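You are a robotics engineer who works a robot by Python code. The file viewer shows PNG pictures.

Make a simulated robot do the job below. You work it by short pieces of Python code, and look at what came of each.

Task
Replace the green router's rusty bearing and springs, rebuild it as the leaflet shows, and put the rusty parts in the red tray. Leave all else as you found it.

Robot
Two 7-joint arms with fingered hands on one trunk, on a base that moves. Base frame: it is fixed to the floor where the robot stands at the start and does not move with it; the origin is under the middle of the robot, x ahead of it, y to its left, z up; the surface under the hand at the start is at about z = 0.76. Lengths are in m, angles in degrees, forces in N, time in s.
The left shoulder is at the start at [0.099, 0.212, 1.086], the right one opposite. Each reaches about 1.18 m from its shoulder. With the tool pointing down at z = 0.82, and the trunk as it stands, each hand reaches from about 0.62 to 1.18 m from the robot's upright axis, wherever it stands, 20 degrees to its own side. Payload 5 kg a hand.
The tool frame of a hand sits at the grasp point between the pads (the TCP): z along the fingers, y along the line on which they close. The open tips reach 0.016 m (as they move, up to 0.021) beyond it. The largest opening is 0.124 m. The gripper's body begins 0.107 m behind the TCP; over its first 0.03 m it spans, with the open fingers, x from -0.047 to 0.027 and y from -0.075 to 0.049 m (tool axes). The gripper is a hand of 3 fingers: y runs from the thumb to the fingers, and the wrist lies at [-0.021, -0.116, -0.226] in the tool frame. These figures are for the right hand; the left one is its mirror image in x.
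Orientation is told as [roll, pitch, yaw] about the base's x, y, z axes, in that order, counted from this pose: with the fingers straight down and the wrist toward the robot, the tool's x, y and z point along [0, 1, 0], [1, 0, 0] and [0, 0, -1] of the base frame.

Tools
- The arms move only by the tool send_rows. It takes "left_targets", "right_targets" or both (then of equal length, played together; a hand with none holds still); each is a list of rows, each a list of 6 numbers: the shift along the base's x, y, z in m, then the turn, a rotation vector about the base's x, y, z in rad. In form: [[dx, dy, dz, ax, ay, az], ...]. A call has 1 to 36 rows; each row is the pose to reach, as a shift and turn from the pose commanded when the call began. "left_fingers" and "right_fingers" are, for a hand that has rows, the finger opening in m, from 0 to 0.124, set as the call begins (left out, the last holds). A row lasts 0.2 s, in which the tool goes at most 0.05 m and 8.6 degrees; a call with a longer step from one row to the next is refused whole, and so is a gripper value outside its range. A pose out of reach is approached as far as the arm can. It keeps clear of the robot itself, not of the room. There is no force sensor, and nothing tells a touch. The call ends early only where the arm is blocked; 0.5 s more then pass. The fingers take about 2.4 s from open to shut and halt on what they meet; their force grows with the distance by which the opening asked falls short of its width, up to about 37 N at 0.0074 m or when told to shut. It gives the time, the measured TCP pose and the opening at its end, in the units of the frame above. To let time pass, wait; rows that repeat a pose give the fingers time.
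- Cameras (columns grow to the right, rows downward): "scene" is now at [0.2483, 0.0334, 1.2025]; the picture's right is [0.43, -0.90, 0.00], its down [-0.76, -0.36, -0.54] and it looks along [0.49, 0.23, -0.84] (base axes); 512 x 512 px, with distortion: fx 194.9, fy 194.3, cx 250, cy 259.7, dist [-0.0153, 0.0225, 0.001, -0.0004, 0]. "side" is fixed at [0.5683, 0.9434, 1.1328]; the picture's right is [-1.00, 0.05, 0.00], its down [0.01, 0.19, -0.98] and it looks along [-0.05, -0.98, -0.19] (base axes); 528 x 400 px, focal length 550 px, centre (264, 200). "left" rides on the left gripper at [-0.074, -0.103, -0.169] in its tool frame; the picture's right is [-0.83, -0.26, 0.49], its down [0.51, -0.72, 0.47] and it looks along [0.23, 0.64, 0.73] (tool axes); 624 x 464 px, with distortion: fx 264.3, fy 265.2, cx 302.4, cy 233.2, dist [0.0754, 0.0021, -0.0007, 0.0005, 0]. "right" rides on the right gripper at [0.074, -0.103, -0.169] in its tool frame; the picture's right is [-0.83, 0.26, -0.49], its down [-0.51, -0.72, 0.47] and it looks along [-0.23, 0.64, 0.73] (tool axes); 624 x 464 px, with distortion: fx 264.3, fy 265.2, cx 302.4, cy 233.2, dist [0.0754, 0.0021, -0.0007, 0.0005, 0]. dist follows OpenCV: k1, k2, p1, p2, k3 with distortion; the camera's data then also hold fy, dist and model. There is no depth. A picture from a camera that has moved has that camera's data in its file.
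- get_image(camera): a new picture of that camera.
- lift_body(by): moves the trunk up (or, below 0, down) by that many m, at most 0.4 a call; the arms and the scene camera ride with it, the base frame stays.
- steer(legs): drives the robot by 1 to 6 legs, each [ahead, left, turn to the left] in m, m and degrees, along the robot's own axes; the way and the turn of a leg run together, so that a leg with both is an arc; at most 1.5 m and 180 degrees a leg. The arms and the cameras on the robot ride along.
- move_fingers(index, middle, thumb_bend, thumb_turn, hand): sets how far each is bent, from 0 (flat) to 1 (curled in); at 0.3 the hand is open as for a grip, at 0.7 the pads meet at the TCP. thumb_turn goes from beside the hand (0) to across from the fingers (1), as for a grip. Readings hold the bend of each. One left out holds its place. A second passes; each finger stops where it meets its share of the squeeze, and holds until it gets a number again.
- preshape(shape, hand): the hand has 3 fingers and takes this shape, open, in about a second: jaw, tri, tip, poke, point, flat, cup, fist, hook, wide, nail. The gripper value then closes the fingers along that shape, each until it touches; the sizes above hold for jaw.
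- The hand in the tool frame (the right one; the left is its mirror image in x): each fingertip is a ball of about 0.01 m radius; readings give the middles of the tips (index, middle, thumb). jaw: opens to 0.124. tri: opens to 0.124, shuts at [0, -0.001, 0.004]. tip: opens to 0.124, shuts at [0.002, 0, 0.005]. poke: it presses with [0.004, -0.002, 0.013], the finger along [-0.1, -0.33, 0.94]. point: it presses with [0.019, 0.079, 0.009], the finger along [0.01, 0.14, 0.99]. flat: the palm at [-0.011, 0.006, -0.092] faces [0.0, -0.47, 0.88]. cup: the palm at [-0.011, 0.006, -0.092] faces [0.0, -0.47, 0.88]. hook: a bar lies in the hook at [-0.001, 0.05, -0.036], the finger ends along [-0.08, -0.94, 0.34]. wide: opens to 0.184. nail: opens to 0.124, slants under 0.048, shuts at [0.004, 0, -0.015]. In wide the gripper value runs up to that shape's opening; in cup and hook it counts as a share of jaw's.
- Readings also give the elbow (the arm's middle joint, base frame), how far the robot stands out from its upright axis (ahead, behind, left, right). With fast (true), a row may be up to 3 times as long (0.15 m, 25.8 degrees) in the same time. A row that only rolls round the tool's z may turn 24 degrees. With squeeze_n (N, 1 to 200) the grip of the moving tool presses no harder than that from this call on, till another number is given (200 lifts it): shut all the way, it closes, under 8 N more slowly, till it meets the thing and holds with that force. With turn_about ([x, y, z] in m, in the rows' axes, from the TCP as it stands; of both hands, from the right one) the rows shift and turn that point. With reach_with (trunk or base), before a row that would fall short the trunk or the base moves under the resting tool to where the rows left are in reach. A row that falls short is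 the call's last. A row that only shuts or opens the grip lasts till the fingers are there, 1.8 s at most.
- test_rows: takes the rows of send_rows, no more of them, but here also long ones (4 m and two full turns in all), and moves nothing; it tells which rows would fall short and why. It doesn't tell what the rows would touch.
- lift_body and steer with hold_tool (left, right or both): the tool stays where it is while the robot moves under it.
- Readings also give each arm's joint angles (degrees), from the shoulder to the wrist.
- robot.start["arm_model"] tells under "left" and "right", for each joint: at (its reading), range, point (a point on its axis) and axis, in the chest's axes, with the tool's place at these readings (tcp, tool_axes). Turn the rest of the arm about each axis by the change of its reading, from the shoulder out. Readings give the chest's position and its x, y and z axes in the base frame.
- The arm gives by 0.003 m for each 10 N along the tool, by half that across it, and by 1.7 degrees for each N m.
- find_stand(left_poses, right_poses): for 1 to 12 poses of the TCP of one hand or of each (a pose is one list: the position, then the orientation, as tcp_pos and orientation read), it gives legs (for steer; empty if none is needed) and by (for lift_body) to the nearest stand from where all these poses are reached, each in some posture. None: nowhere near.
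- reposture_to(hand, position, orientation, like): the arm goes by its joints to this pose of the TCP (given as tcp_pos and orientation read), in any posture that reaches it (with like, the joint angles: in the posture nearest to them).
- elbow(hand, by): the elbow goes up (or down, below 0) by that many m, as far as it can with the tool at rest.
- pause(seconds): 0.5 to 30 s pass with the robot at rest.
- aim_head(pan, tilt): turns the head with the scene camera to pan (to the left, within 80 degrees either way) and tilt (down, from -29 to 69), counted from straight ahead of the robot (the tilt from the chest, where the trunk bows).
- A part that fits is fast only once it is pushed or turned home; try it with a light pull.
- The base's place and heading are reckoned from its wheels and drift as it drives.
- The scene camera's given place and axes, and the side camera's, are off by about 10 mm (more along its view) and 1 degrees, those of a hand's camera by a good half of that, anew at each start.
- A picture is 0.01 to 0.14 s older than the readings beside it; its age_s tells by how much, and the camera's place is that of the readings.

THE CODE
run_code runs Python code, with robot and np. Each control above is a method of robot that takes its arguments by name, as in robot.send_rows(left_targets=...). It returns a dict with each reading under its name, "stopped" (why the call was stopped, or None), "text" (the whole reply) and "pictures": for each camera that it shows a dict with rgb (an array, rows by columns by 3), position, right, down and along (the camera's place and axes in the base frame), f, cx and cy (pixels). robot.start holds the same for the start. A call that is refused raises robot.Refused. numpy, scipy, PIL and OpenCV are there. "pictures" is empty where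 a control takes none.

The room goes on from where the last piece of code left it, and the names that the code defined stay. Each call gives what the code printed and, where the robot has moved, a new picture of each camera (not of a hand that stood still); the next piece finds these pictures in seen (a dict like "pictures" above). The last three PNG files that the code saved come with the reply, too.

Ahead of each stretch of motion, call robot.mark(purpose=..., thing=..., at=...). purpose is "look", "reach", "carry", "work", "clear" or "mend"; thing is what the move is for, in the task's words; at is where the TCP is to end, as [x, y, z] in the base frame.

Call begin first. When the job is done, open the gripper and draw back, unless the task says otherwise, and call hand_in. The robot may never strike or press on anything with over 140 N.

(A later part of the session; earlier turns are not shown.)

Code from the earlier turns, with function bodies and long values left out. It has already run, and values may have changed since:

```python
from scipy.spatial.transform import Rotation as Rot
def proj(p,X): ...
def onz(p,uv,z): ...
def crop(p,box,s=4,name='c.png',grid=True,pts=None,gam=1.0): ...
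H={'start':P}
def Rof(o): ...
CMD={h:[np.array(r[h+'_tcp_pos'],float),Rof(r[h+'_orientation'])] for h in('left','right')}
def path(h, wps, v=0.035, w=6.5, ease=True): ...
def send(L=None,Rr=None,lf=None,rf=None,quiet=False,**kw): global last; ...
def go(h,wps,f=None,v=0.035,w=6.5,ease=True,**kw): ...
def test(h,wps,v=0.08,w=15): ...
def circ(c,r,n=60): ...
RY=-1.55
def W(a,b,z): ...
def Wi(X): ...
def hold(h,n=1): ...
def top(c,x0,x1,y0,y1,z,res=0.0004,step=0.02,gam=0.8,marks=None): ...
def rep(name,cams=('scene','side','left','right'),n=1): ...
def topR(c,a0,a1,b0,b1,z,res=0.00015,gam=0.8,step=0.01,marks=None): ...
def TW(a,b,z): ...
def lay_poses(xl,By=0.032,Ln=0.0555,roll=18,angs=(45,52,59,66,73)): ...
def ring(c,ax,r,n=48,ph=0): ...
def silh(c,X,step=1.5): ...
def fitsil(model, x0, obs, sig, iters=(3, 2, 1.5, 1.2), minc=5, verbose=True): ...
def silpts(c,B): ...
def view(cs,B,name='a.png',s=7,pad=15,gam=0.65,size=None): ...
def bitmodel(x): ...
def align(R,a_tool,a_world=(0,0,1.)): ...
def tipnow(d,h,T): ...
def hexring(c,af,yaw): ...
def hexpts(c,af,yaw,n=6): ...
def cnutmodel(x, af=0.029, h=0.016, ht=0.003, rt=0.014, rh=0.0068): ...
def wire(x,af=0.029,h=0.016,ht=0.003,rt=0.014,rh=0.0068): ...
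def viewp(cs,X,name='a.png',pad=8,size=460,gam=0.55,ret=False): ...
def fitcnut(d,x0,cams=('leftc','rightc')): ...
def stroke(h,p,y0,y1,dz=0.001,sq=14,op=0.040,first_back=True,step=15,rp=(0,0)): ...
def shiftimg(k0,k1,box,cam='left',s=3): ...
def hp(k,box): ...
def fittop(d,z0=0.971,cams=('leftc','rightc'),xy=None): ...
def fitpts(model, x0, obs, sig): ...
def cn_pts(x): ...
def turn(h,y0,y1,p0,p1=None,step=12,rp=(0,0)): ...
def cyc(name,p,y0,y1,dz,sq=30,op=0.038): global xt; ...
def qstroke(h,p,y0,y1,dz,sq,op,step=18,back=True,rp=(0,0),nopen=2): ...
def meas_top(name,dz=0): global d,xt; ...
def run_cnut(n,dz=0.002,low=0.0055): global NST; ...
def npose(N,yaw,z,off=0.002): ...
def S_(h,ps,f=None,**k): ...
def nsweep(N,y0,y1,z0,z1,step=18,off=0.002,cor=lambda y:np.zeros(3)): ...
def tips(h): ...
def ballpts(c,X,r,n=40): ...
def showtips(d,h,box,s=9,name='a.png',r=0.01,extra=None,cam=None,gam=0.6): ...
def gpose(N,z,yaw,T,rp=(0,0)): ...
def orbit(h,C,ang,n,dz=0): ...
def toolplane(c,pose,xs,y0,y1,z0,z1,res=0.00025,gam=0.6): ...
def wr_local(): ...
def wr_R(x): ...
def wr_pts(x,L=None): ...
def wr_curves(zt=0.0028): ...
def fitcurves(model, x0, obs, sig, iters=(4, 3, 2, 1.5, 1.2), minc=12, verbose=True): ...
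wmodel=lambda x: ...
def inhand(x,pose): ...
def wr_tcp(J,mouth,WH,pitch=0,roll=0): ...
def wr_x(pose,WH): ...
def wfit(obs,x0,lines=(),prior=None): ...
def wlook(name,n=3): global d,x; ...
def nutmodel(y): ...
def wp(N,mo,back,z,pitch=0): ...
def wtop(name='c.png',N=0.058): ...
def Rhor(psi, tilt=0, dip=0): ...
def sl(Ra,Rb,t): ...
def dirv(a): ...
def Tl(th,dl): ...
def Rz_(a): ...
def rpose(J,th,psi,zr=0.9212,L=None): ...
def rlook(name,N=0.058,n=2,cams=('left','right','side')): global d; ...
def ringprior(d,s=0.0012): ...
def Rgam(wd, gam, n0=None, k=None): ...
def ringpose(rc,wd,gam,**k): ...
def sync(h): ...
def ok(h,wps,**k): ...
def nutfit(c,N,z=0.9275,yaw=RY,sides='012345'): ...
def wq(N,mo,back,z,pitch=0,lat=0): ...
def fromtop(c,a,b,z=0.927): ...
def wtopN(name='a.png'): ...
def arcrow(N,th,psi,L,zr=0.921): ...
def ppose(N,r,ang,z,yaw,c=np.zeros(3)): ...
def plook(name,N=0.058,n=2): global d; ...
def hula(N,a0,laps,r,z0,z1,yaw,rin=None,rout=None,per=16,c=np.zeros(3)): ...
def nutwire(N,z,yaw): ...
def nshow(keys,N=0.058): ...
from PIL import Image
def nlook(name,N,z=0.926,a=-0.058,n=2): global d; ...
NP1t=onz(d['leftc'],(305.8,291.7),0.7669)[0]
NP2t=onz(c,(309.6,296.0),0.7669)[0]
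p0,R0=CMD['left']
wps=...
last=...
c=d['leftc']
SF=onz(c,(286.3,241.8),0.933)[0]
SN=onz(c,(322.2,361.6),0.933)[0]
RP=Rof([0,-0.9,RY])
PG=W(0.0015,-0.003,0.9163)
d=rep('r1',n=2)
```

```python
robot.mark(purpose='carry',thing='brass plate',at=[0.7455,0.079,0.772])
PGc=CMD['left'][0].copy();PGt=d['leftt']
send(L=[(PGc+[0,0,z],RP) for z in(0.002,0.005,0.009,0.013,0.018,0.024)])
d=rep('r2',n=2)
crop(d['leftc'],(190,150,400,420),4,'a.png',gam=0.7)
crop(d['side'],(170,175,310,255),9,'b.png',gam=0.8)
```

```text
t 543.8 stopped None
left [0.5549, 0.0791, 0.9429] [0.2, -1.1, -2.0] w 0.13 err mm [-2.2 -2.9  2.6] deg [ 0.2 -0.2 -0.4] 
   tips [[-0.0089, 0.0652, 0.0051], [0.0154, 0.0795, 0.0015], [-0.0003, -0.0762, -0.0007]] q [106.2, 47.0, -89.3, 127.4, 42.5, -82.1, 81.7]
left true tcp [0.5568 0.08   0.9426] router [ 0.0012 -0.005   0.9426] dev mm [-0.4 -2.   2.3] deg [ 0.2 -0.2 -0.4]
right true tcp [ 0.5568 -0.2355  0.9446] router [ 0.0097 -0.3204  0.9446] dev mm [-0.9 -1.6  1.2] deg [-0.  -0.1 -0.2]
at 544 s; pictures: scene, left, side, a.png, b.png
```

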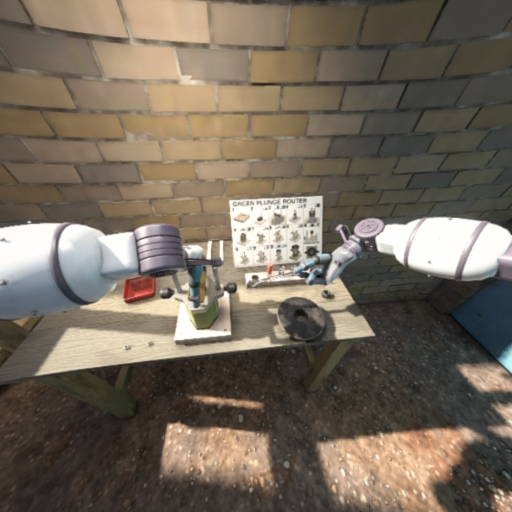

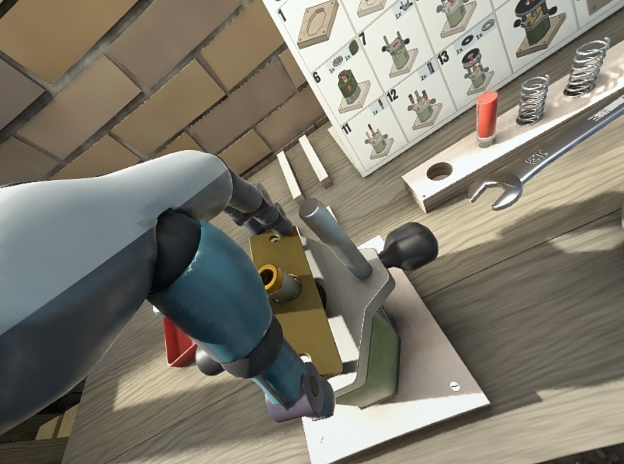

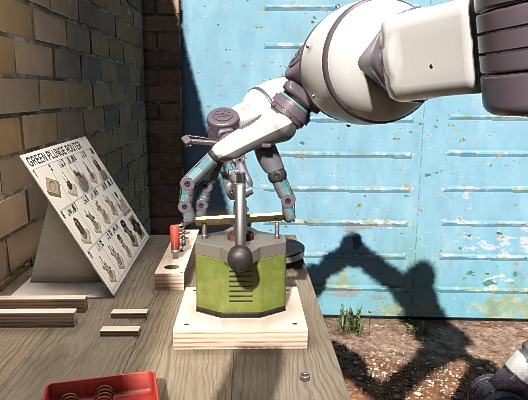

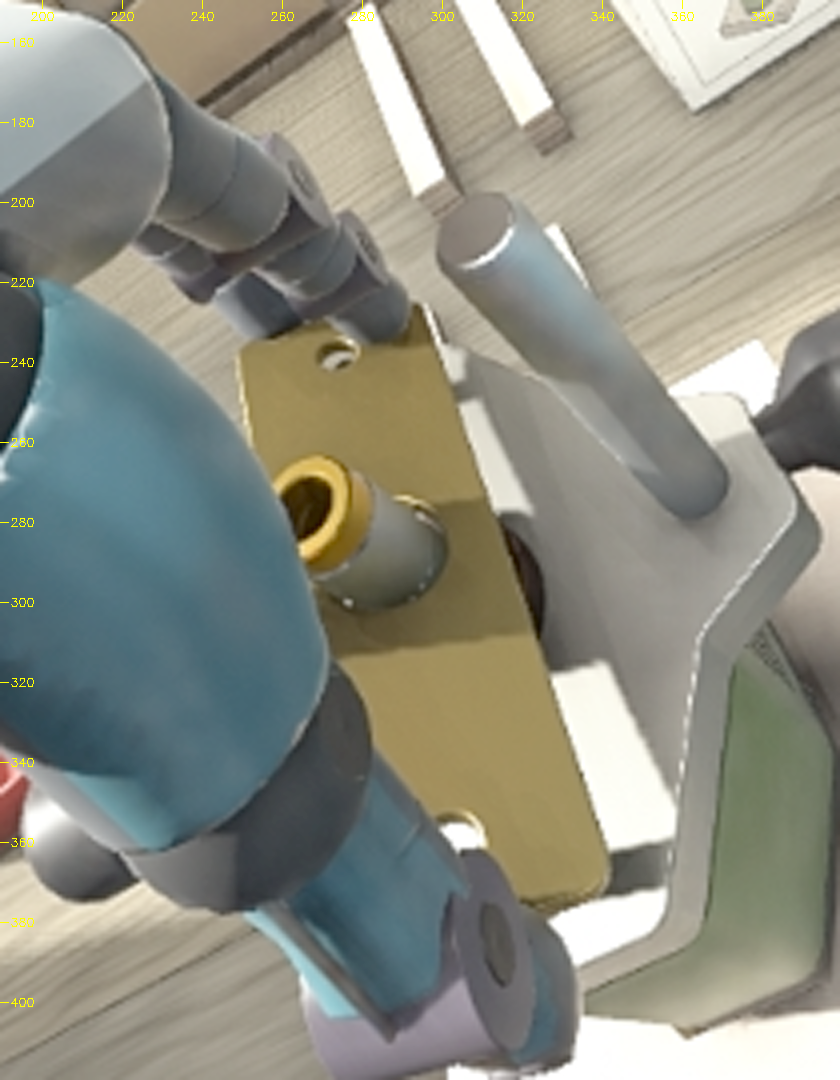

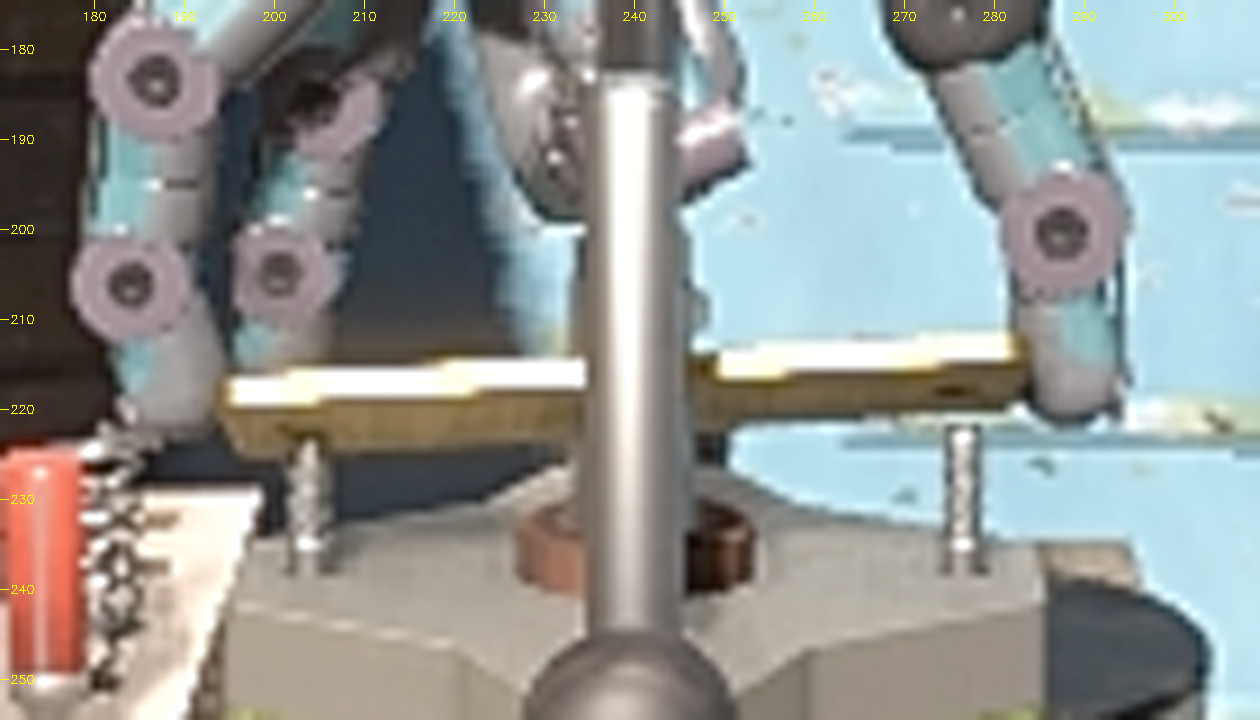

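```python
robot.mark(purpose='mend',thing='brass plate',at=[float(v) for v in PGc+[0,0,0.018]])
send(L=[(PGc+[0,0,z],RP) for z in(0.021,0.018)],quiet=True)
send(L=hold('left',1),lf=0.16)
d=rep('r3',n=2)
crop(d['leftc'],(190,150,400,420),4,'a.png',gam=0.7)
crop(d['side'],(170,175,310,255),9,'b.png',gam=0.8)
```

```text
t 546.5 stopped None
left [0.5572, 0.0818, 0.9344] [0.1, -0.7, -1.7] w 0.1625 err mm [ 0.1 -0.2  0.1] deg [ 0.1  0.2 -0.1] 
   tips [[-0.0092, 0.0883, -0.008], [0.0152, 0.0929, -0.0102], [0.0003, -0.0911, -0.0095]] q [105.6, 46.9, -89.6, 127.0, 42.0, -82.1, 81.9]
left true tcp [0.5581 0.0817 0.9342] router [ 0.0025 -0.0033  0.9342] dev mm [ 1.  -0.3 -0.1] deg [ 0.3  0.1 -0. ]
right true tcp [ 0.5579 -0.2348  0.9435] router [ 0.0108 -0.3197  0.9435] dev mm [ 0.2 -0.9  0. ] deg [-0.2  0.1 -0.2]
at 547 s; pictures: scene, left, side, a.png, b.png
```

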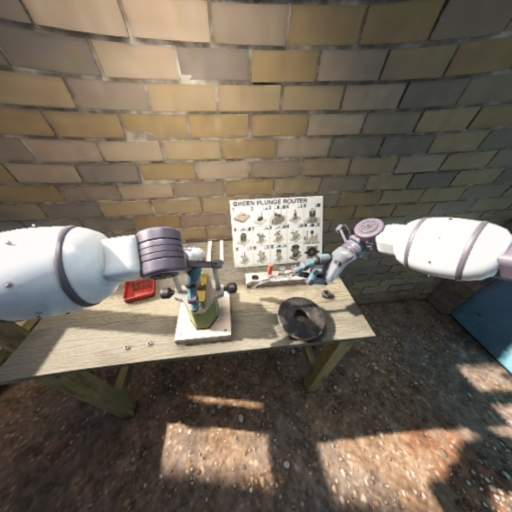

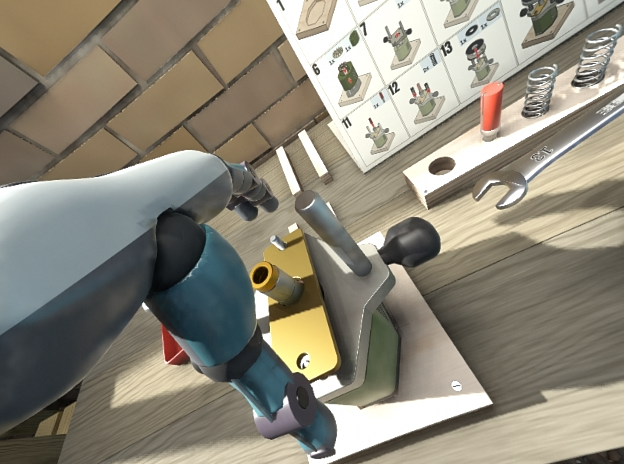

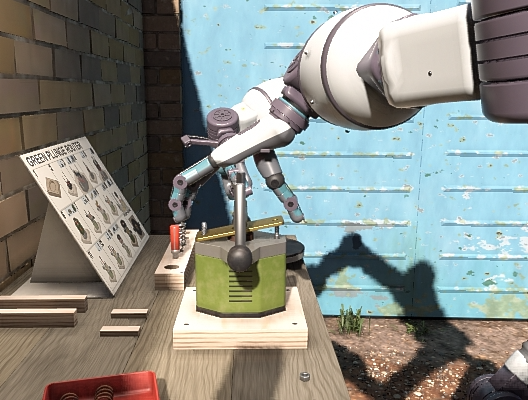

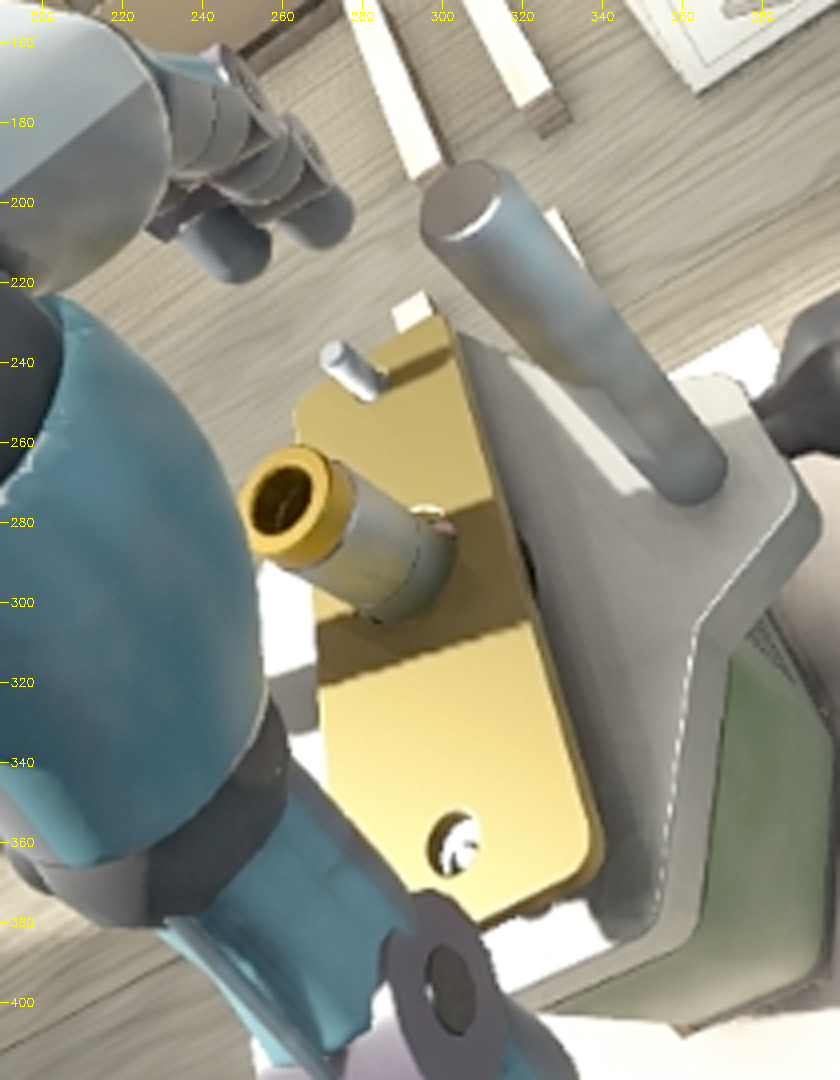

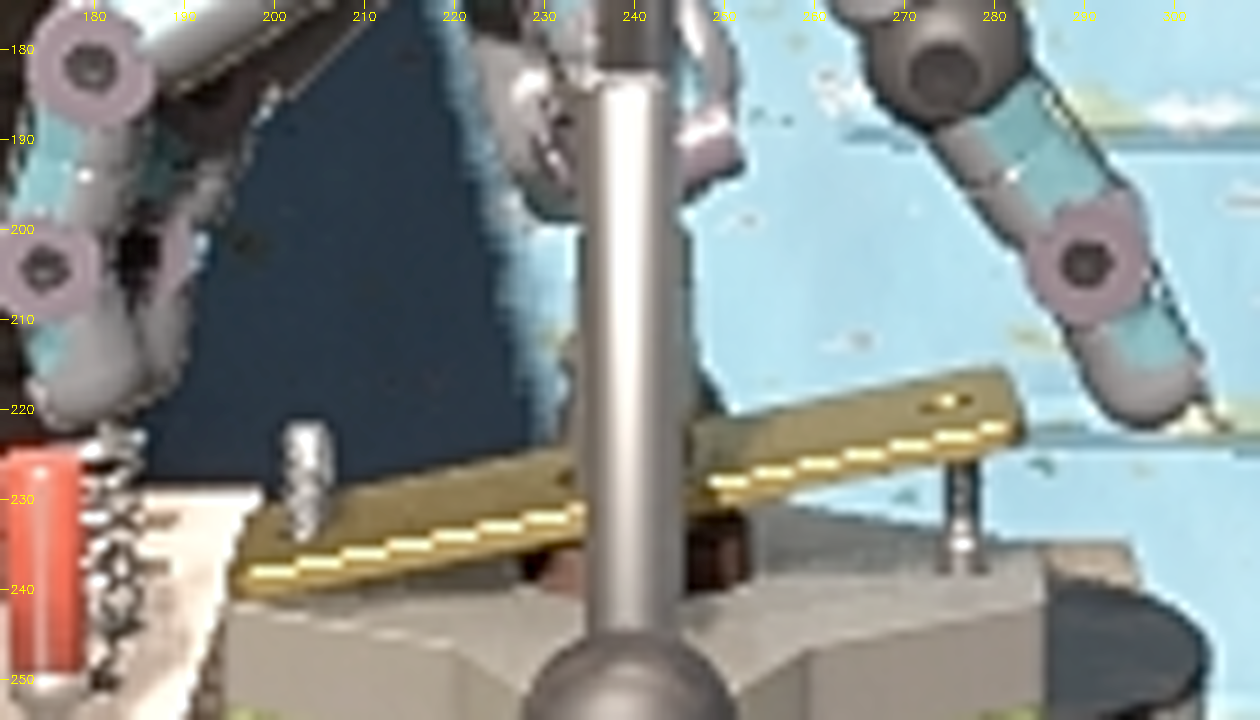

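```python
c=d['leftc']
print('far stud',Wi(onz(c,(272.6,238.2),0.933)[0]))
for z in(0.937,0.938,0.939): print('hole',z,Wi(onz(c,(302.6,360.3),z)[0]))
crop(c,(280,340,330,385),16,'a.png',gam=1.2,pts=proj(c,circ(W(-0.0573,-0.0015,0.933),0.004,24)))
m=proj(d['rightc'],W(0,0,0.925))[0].astype(int);crop(d['rightc'],(m[0]-60,m[1]-40,m[0]+60,m[1]+40),9,'b.png',gam=0.7)
print(last['left_bend'])
```

```text
far stud [ 0.0577 -0.      0.933 ]
hole 0.937 [-0.0545 -0.0013  0.937 ]
hole 0.938 [-0.0548 -0.0018  0.938 ]
hole 0.939 [-0.0551 -0.0023  0.939 ]
[0.23, 0.2, 0.0, 1.0]
at 547 s; pictures: a.png, b.png
```

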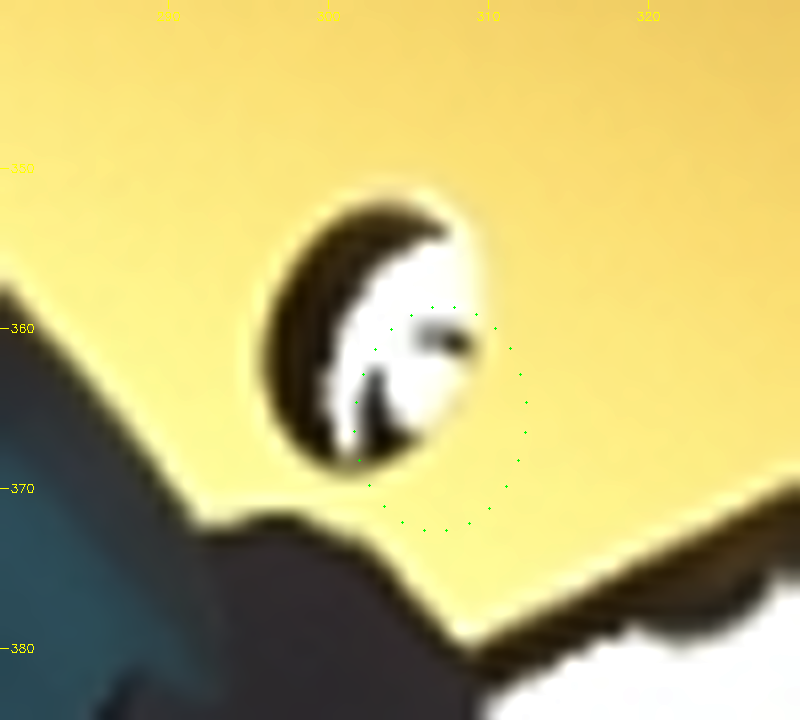

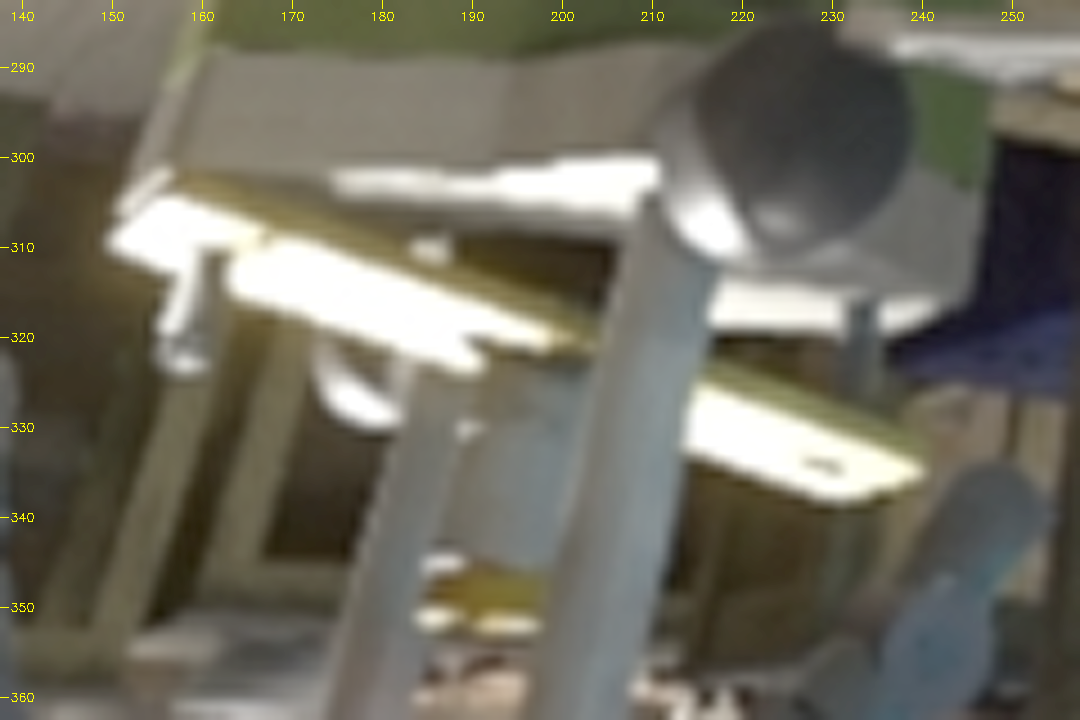

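```python
RP2=Rof([0,6.3,RY]);PG2=W(0.0018,-0.003,0.9215)
robot.mark(purpose='mend',thing='brass plate',at=[float(v) for v in PG2])
send(L=path('left',[(PG2,RP2)],v=0.005,w=3,ease=False))
d=rep('r4',('left','side'),n=2)
pp,R=d['leftt']
for t in ([-0.009,0.077,0.0014],[0.016,0.077,0.0016],[-0.001,-0.080,-0.0019]): print(Wi(pp+R@np.array(t)))
```

```text
t 547.5 stopped None
left [0.5595, 0.0813, 0.9223] [0.0, 6.5, -1.6] w 0.1613 err mm [ 2.1 -0.7  0.8] deg [ 0.   0.2 -0. ] 
   tips [[-0.0092, 0.0883, -0.008], [0.015, 0.0906, -0.0081], [0.0003, -0.0911, -0.0095]] q [106.8, 45.8, -89.7, 122.8, 50.4, -81.1, 78.6]
left true tcp [0.5599 0.0811 0.9206] router [ 0.0043 -0.0038  0.9206] dev mm [ 2.5 -0.9 -0.9] deg [ 0.1  0.1 -0. ]
[ 0.0807 -0.0128  0.9106]
[0.0807 0.0122 0.9105]
[-0.0749 -0.0047  0.9314]
at 548 s; pictures: scene, left, side
```

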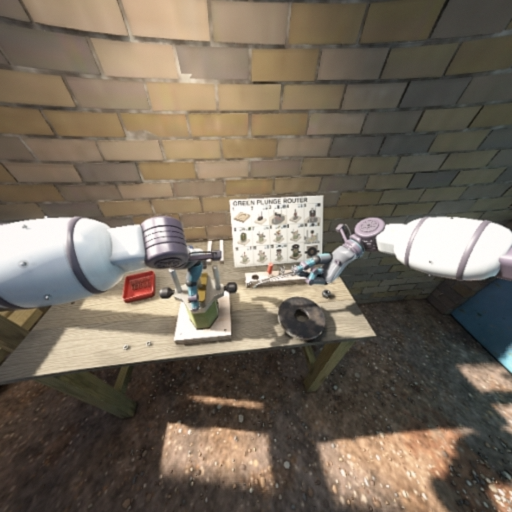

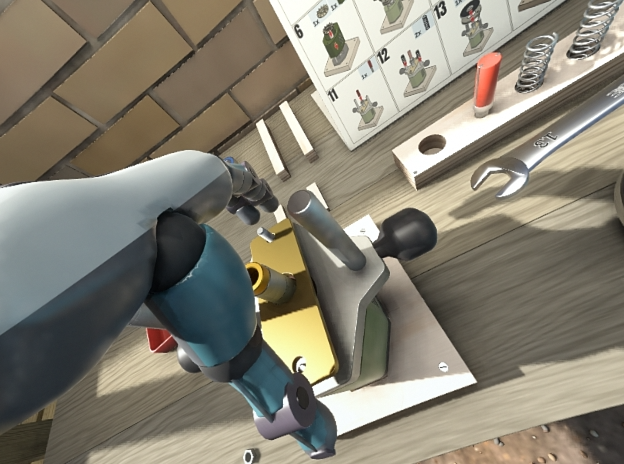

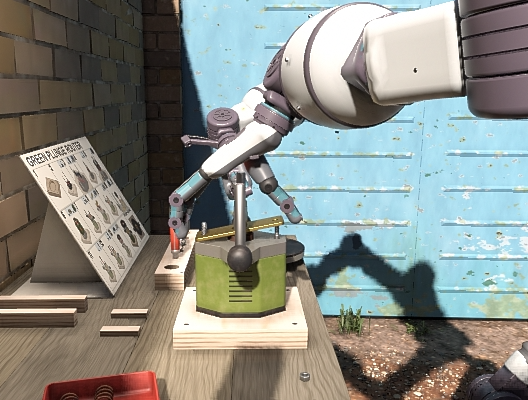

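```python
send(L=hold('left',1),lf=0.0,squeeze_n=26)
d=rep('r5',('left','side','right'),n=2)
pp,R=d['leftt']
for t in last['left_fingertips']: print(Wi(pp+R@np.array(t)))
crop(d['side'],(170,185,310,255),9,'b.png',gam=0.8)
m=proj(d['rightc'],W(0,0,0.925))[0].astype(int);crop(d['rightc'],(m[0]-70,m[1]-40,m[0]+70,m[1]+40),8,'a.png',gam=0.7)
```

```text
t 549.5 stopped None
left [0.5559, 0.0805, 0.9285] [-0.1, 4.5, -1.7] w 0.1287 err mm [-1.5 -1.5  7. ] deg [-0.2 -1.8 -0.1] 
   tips [[-0.0076, 0.0677, 0.0043], [0.015, 0.0719, 0.0031], [0.0003, -0.076, -0.0008]] q [106.9, 46.1, -89.6, 124.0, 48.7, -81.2, 79.6]
left true tcp [0.5562 0.08   0.9282] router [ 0.0006 -0.005   0.9282] dev mm [-1.2 -1.9  6.7] deg [-0.2 -1.8 -0.1]
right true tcp [ 0.5551 -0.2335  0.9443] router [ 0.008  -0.3184  0.9443] dev mm [-2.6  0.4  0.9] deg [-0.1 -0.1 -0.2]
[ 0.0678 -0.0127  0.9186]
[0.0721 0.0099 0.9194]
[-0.0751 -0.0045  0.935 ]
at 549 s; pictures: scene, left, side, b.png, a.png
```

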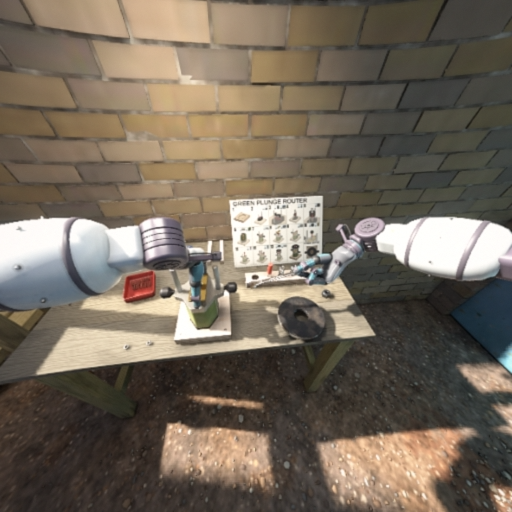

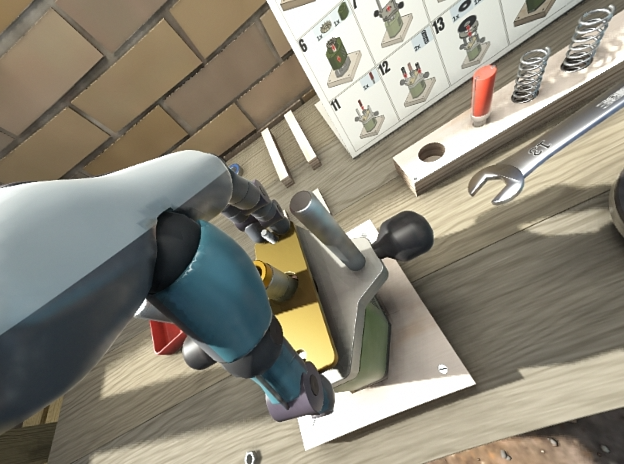

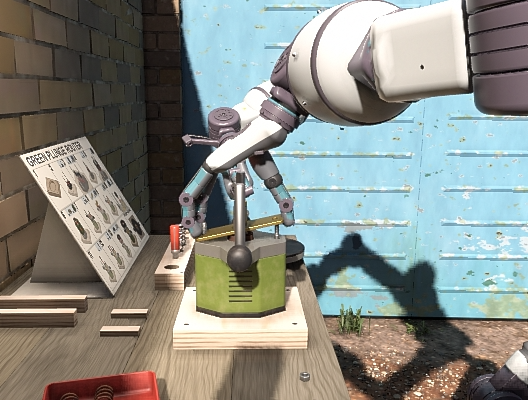

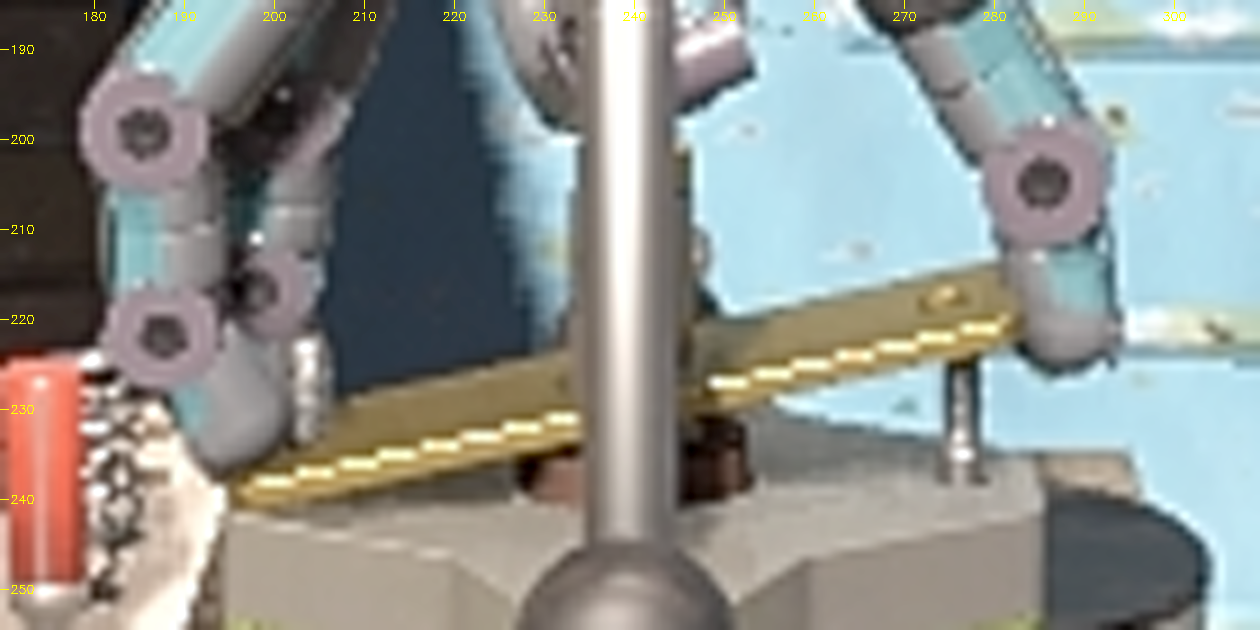

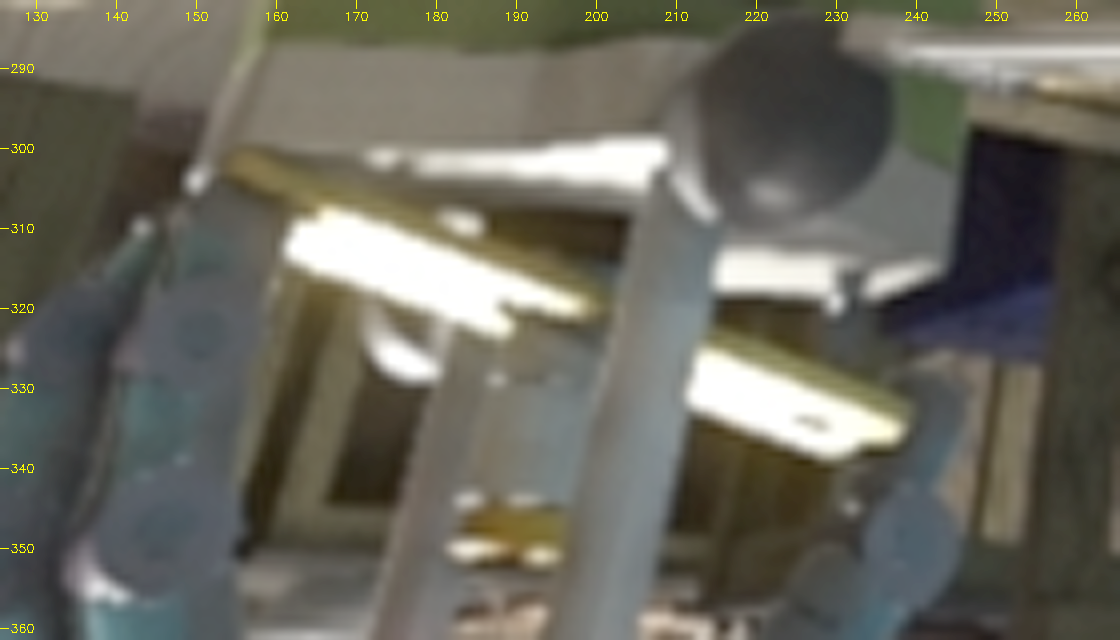

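```python
send(L=[(PG2+[0,0,0.004],RP2),(PG2+[0,0,0.007],RP2),(PG2+[0,0,0.008],RP2)],lf=0.16,quiet=True)
go('left',[(W(0,0,0.96),RP),(W(-0.005,0,1.04),Rof([0,0,RY]))],v=0.03)
last=robot.preshape(shape='jaw',hand='left')
send(L=hold('left',1),lf=0.05)
d=rep('r6',n=3)
showtips(d,'left',(185,60,305,180),9,'a.png',cam='side',r=0.009,gam=0.8)
crop(d['side'],(170,185,310,255),9,'b.png',gam=0.8)
```

```text
t 552.3 stopped None
left [0.5544, 0.0849, 1.0403] [0.1, -0.2, -1.7] w 0.157 err mm [ 3.7 -0.2  0.3] deg [ 0.1 -0.2 -0.1] 
   tips [[-0.0085, 0.0896, -0.0086], [0.0161, 0.0904, -0.0075], [-0.0006, -0.0853, -0.0066]] q [114.8, 47.4, -84.3, 128.4, 54.8, -87.1, 79.1]
t 555.4 stopped None
left [0.5544, 0.085, 1.0401] [0.2, -0.2, -1.6] w 0.0485 err mm [ 3.7 -0.1  0.1] deg [ 0.2 -0.2 -0. ] 
   tips [[-0.0077, 0.0337, 0.0051], [0.0147, 0.0342, 0.0047], [-0.0002, -0.0349, 0.0031]] q [114.8, 47.4, -84.3, 128.4, 54.8, -87.1, 79.1]
left true tcp [0.5554 0.0848 1.0385] router [-0.0003 -0.0002  1.0385] dev mm [ 4.7 -0.3 -1.5] deg [ 0.2 -0.2  0. ]
right true tcp [ 0.5573 -0.2339  0.9446] router [ 0.0102 -0.3188  0.9446] dev mm [-0.4 -0.   1.1] deg [-0.1 -0.  -0.3]
at 555 s; pictures: scene, left, side, a.png, b.png
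```

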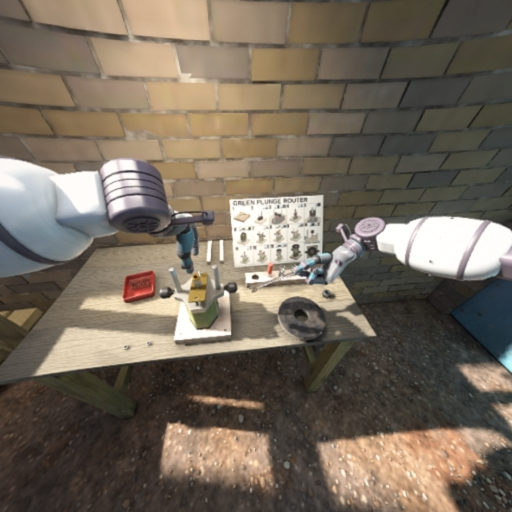

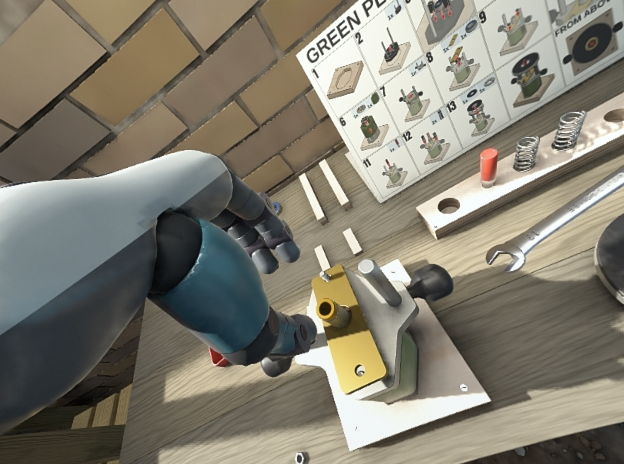

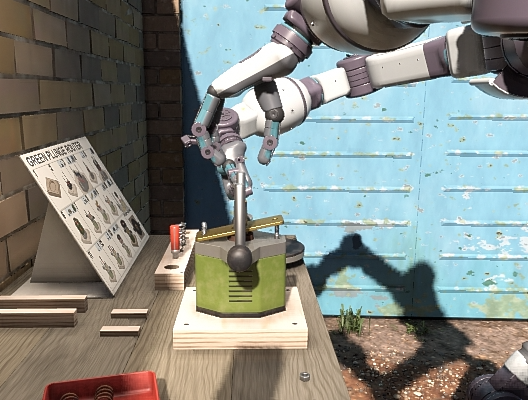

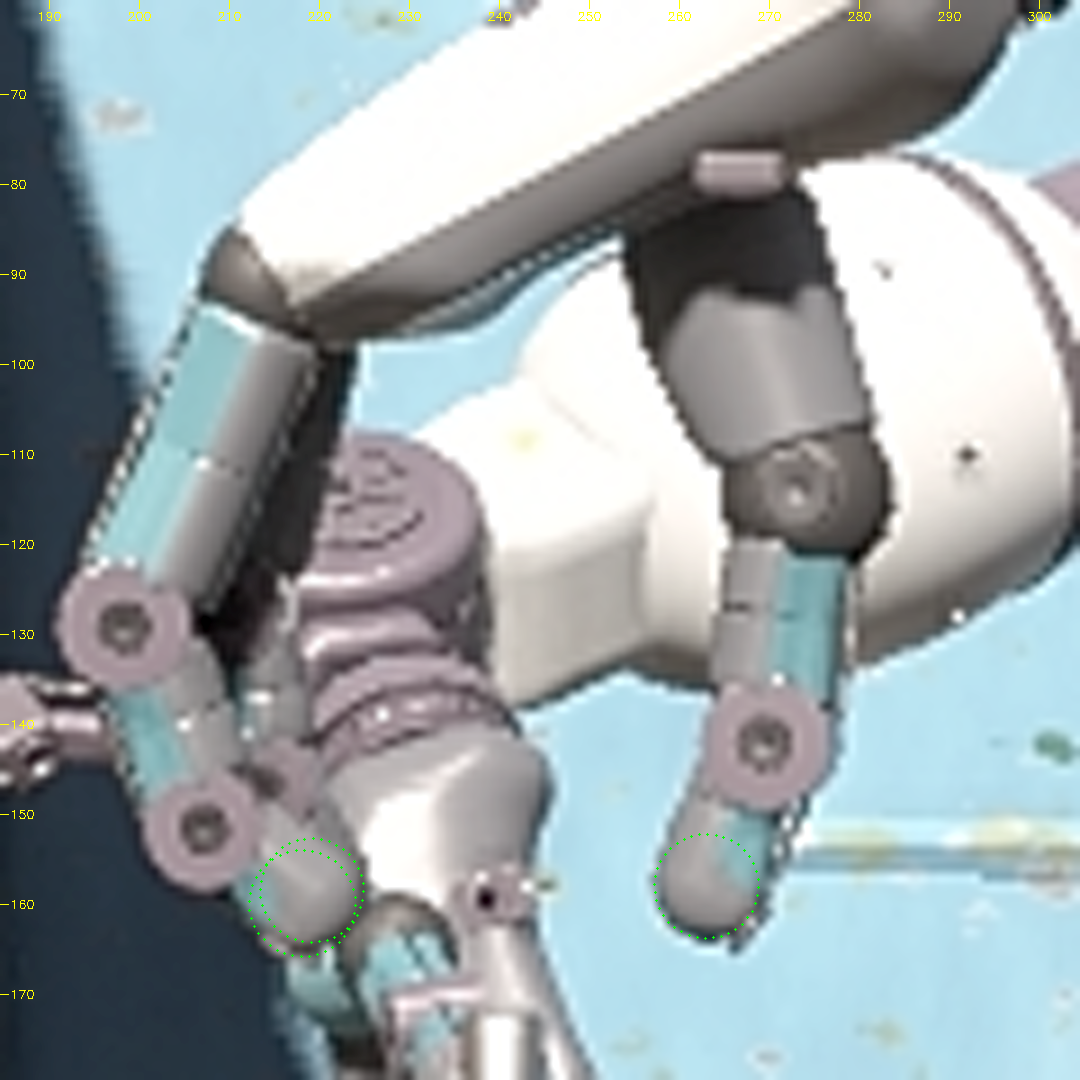

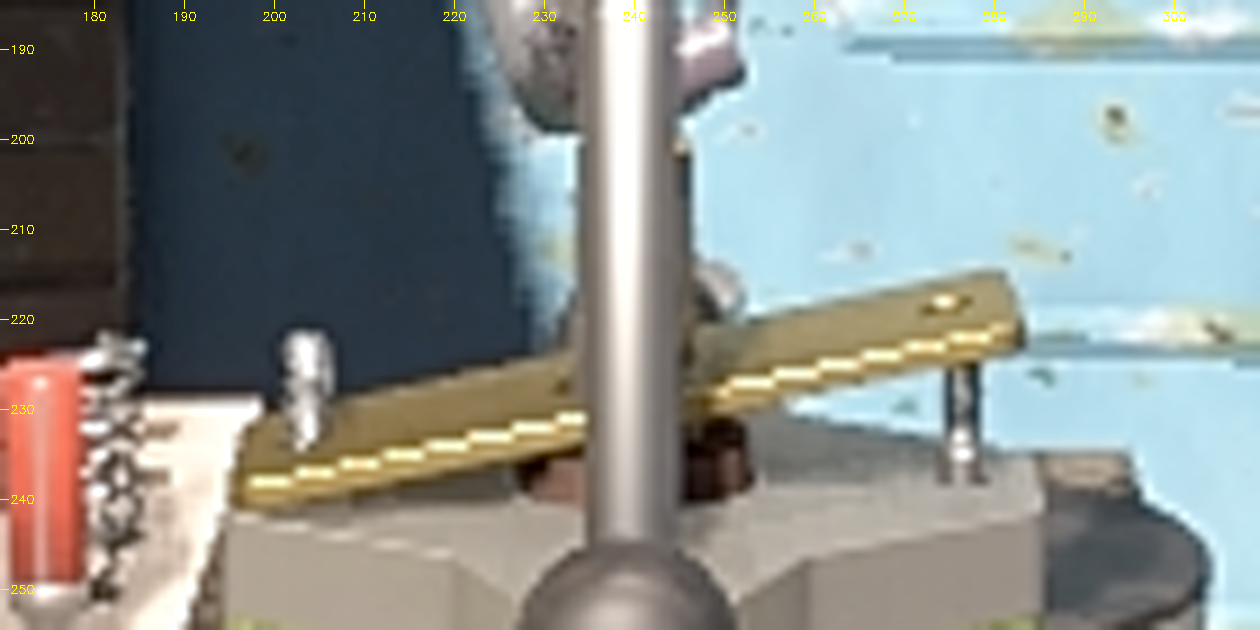

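```python
def Ry_(a): return Rot.from_euler('y',a,degrees=True).as_matrix()
def RPl(dl,yaw=RY-90): return Ry_(dl)@Rof([0,0,yaw])
A0=0.034
wps=[(W(0.03,0,1.05),Rof([0,0,-50])),(W(A0+0.004,0,1.03),RPl(4)),(W(A0,0,0.9218),RPl(5)),(W(A0,0,1.0),RPl(0)),(np.array([0.66,0.085,1.0]),Rof([0,0,-60])),(np.array([0.745,0.082,0.9]),Rof([0,0,RY])),(np.array([0.745,0.082,0.775]),Rof([0,0,RY]))]
print(ok('left',wps))
Image.fromarray(np.hstack([crop(H[k]['right'],(140,150,420,400),3,None,gam=0.7) for k in('p6','r6')])).save('a.png')
```

```text
True
at 555 s; pictures: scene, side, a.png
```

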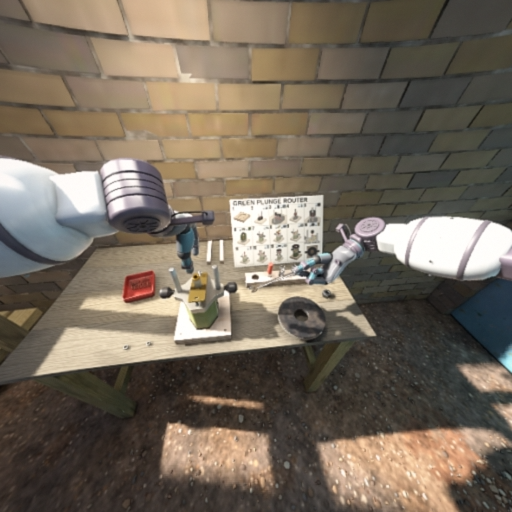

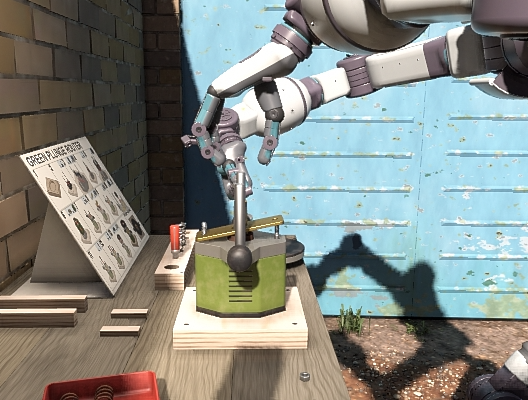

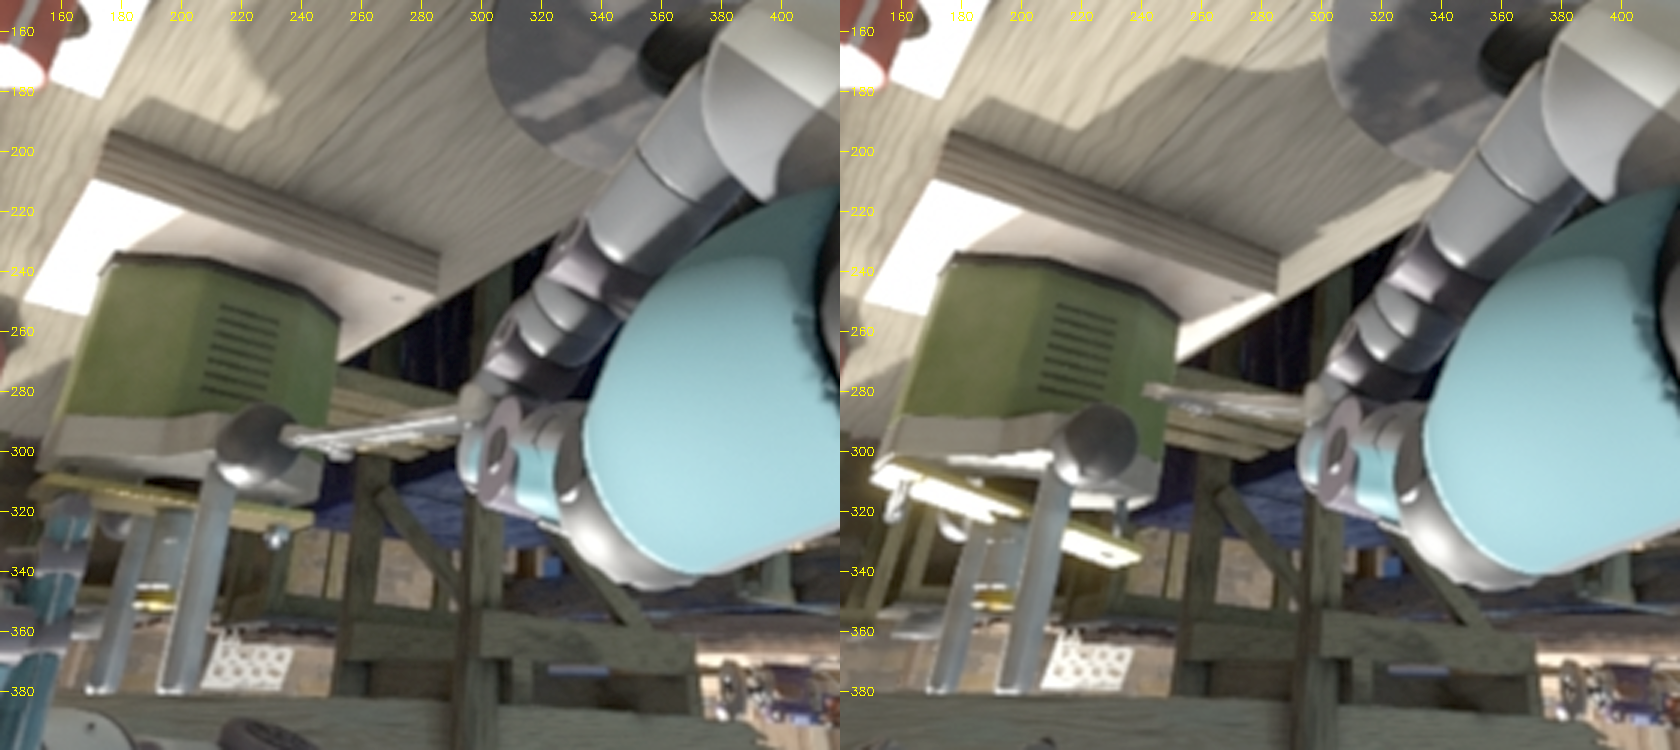

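```python
ks=['p0','p6','q4','q13','q18','r0','r2','r6']
T=[crop(H[k]['right'],(220,265,320,315),5,None,gam=0.7) for k in ks]
Image.fromarray(np.vstack([np.hstack(T[:2]),np.hstack(T[2:4]),np.hstack(T[4:6]),np.hstack(T[6:])])).save('a.png')
for k in ks: print(k,H[k]['r']['clock'],H[k]['r']['right_fingertips'][0],H[k]['r']['right_fingertips'][2],H[k]['r']['right_orientation'])
```

```text
p0 380.8 [0.0039, 0.0052, 0.0038] [0.002, -0.0091, 0.0019] [-104.1, 72.4, 171.5]
p6 405.2 [0.0053, 0.003, 0.004] [0.0011, -0.0074, 0.0023] [-104.0, 72.4, 171.5]
q4 469.4 [0.0053, 0.003, 0.0044] [0.002, -0.0069, 0.0012] [-104.1, 72.4, 171.4]
q13 502.1 [0.0036, 0.0028, 0.0045] [0.0011, -0.007, 0.0019] [-104.1, 72.4, 171.5]
q18 520.3 [0.0043, 0.0035, 0.0037] [0.0001, -0.0073, 0.0019] [-104.0, 72.4, 171.5]
r0 539.1 [0.0043, 0.0035, 0.0037] [0.0014, -0.0068, 0.0019] [-104.0, 72.4, 171.5]
r2 543.8 [0.0043, 0.0035, 0.0037] [0.0014, -0.0068, 0.0019] [-104.2, 72.4, 171.4]
r6 555.4 [0.0045, 0.0026, 0.0049] [0.001, -0.0082, 0.0015] [-104.1, 72.4, 171.5]
at 555 s; pictures: a.png
```

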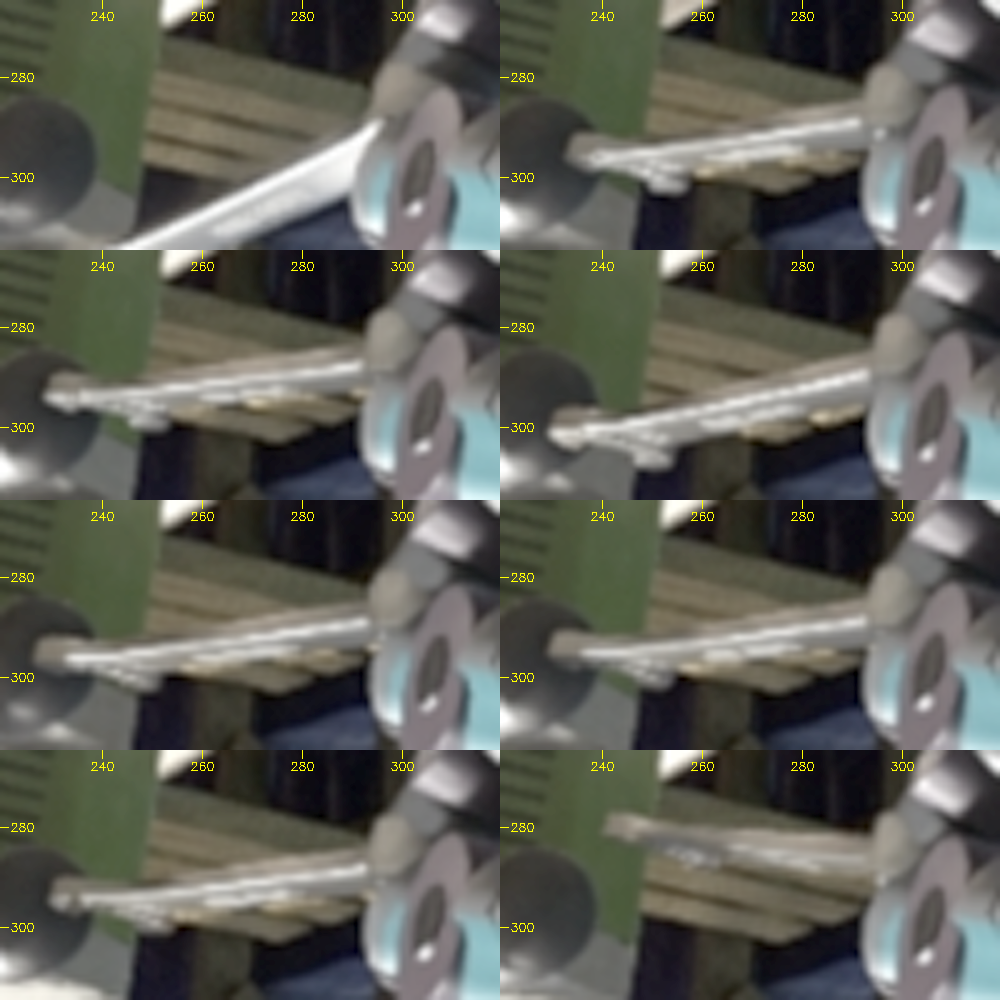

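```python
robot.mark(purpose='reach',thing='brass plate',at=[float(v) for v in W(A0,0,0.9218)])
go('left',[(W(0.025,0,1.045),Rof([0,0,-45])),(W(A0+0.008,0,1.03),RPl(4)),(W(A0+0.003,0,0.95),RPl(5),0.02)],v=0.03,w=7.5,f=0.06)
d=rep('r7',n=2)
showtips(d,'left',(185,130,305,250),9,'b.png',cam='side',r=0.009,gam=0.8)
crop(d['leftc'],(190,180,420,440),4,'a.png',gam=0.7)
m=proj(d['rightc'],W(0.03,0,0.96))[0].astype(int);crop(d['rightc'],(m[0]-50,m[1]-50,m[0]+50,m[1]+55),8,'c.png',gam=0.6)
```

```text
t 559.6 stopped None
left [0.5936, 0.0834, 0.9508] [-4.7, 0.0, -91.7] w 0.0577 err mm [ 0.9 -0.6  0.8] deg [ 0.1 -0.3 -0.2] 
   tips [[-0.0078, 0.0388, 0.0043], [0.0153, 0.0396, 0.0049], [0.0002, -0.0409, 0.004]] q [103.4, 45.2, -80.1, 98.2, 109.0, -66.5, -43.6]
left true tcp [0.5928 0.082  0.9494] router [ 0.0372 -0.002   0.9494] dev mm [ 0.1 -2.  -0.6] deg [ 0.1 -0.4 -0.3]
right true tcp [ 0.5574 -0.2335  0.9445] router [ 0.0103 -0.3184  0.9445] dev mm [-0.3  0.4  1.1] deg [-0.1 -0.  -0.3]
at 560 s; pictures: scene, left, side, b.png, a.png, c.png
```

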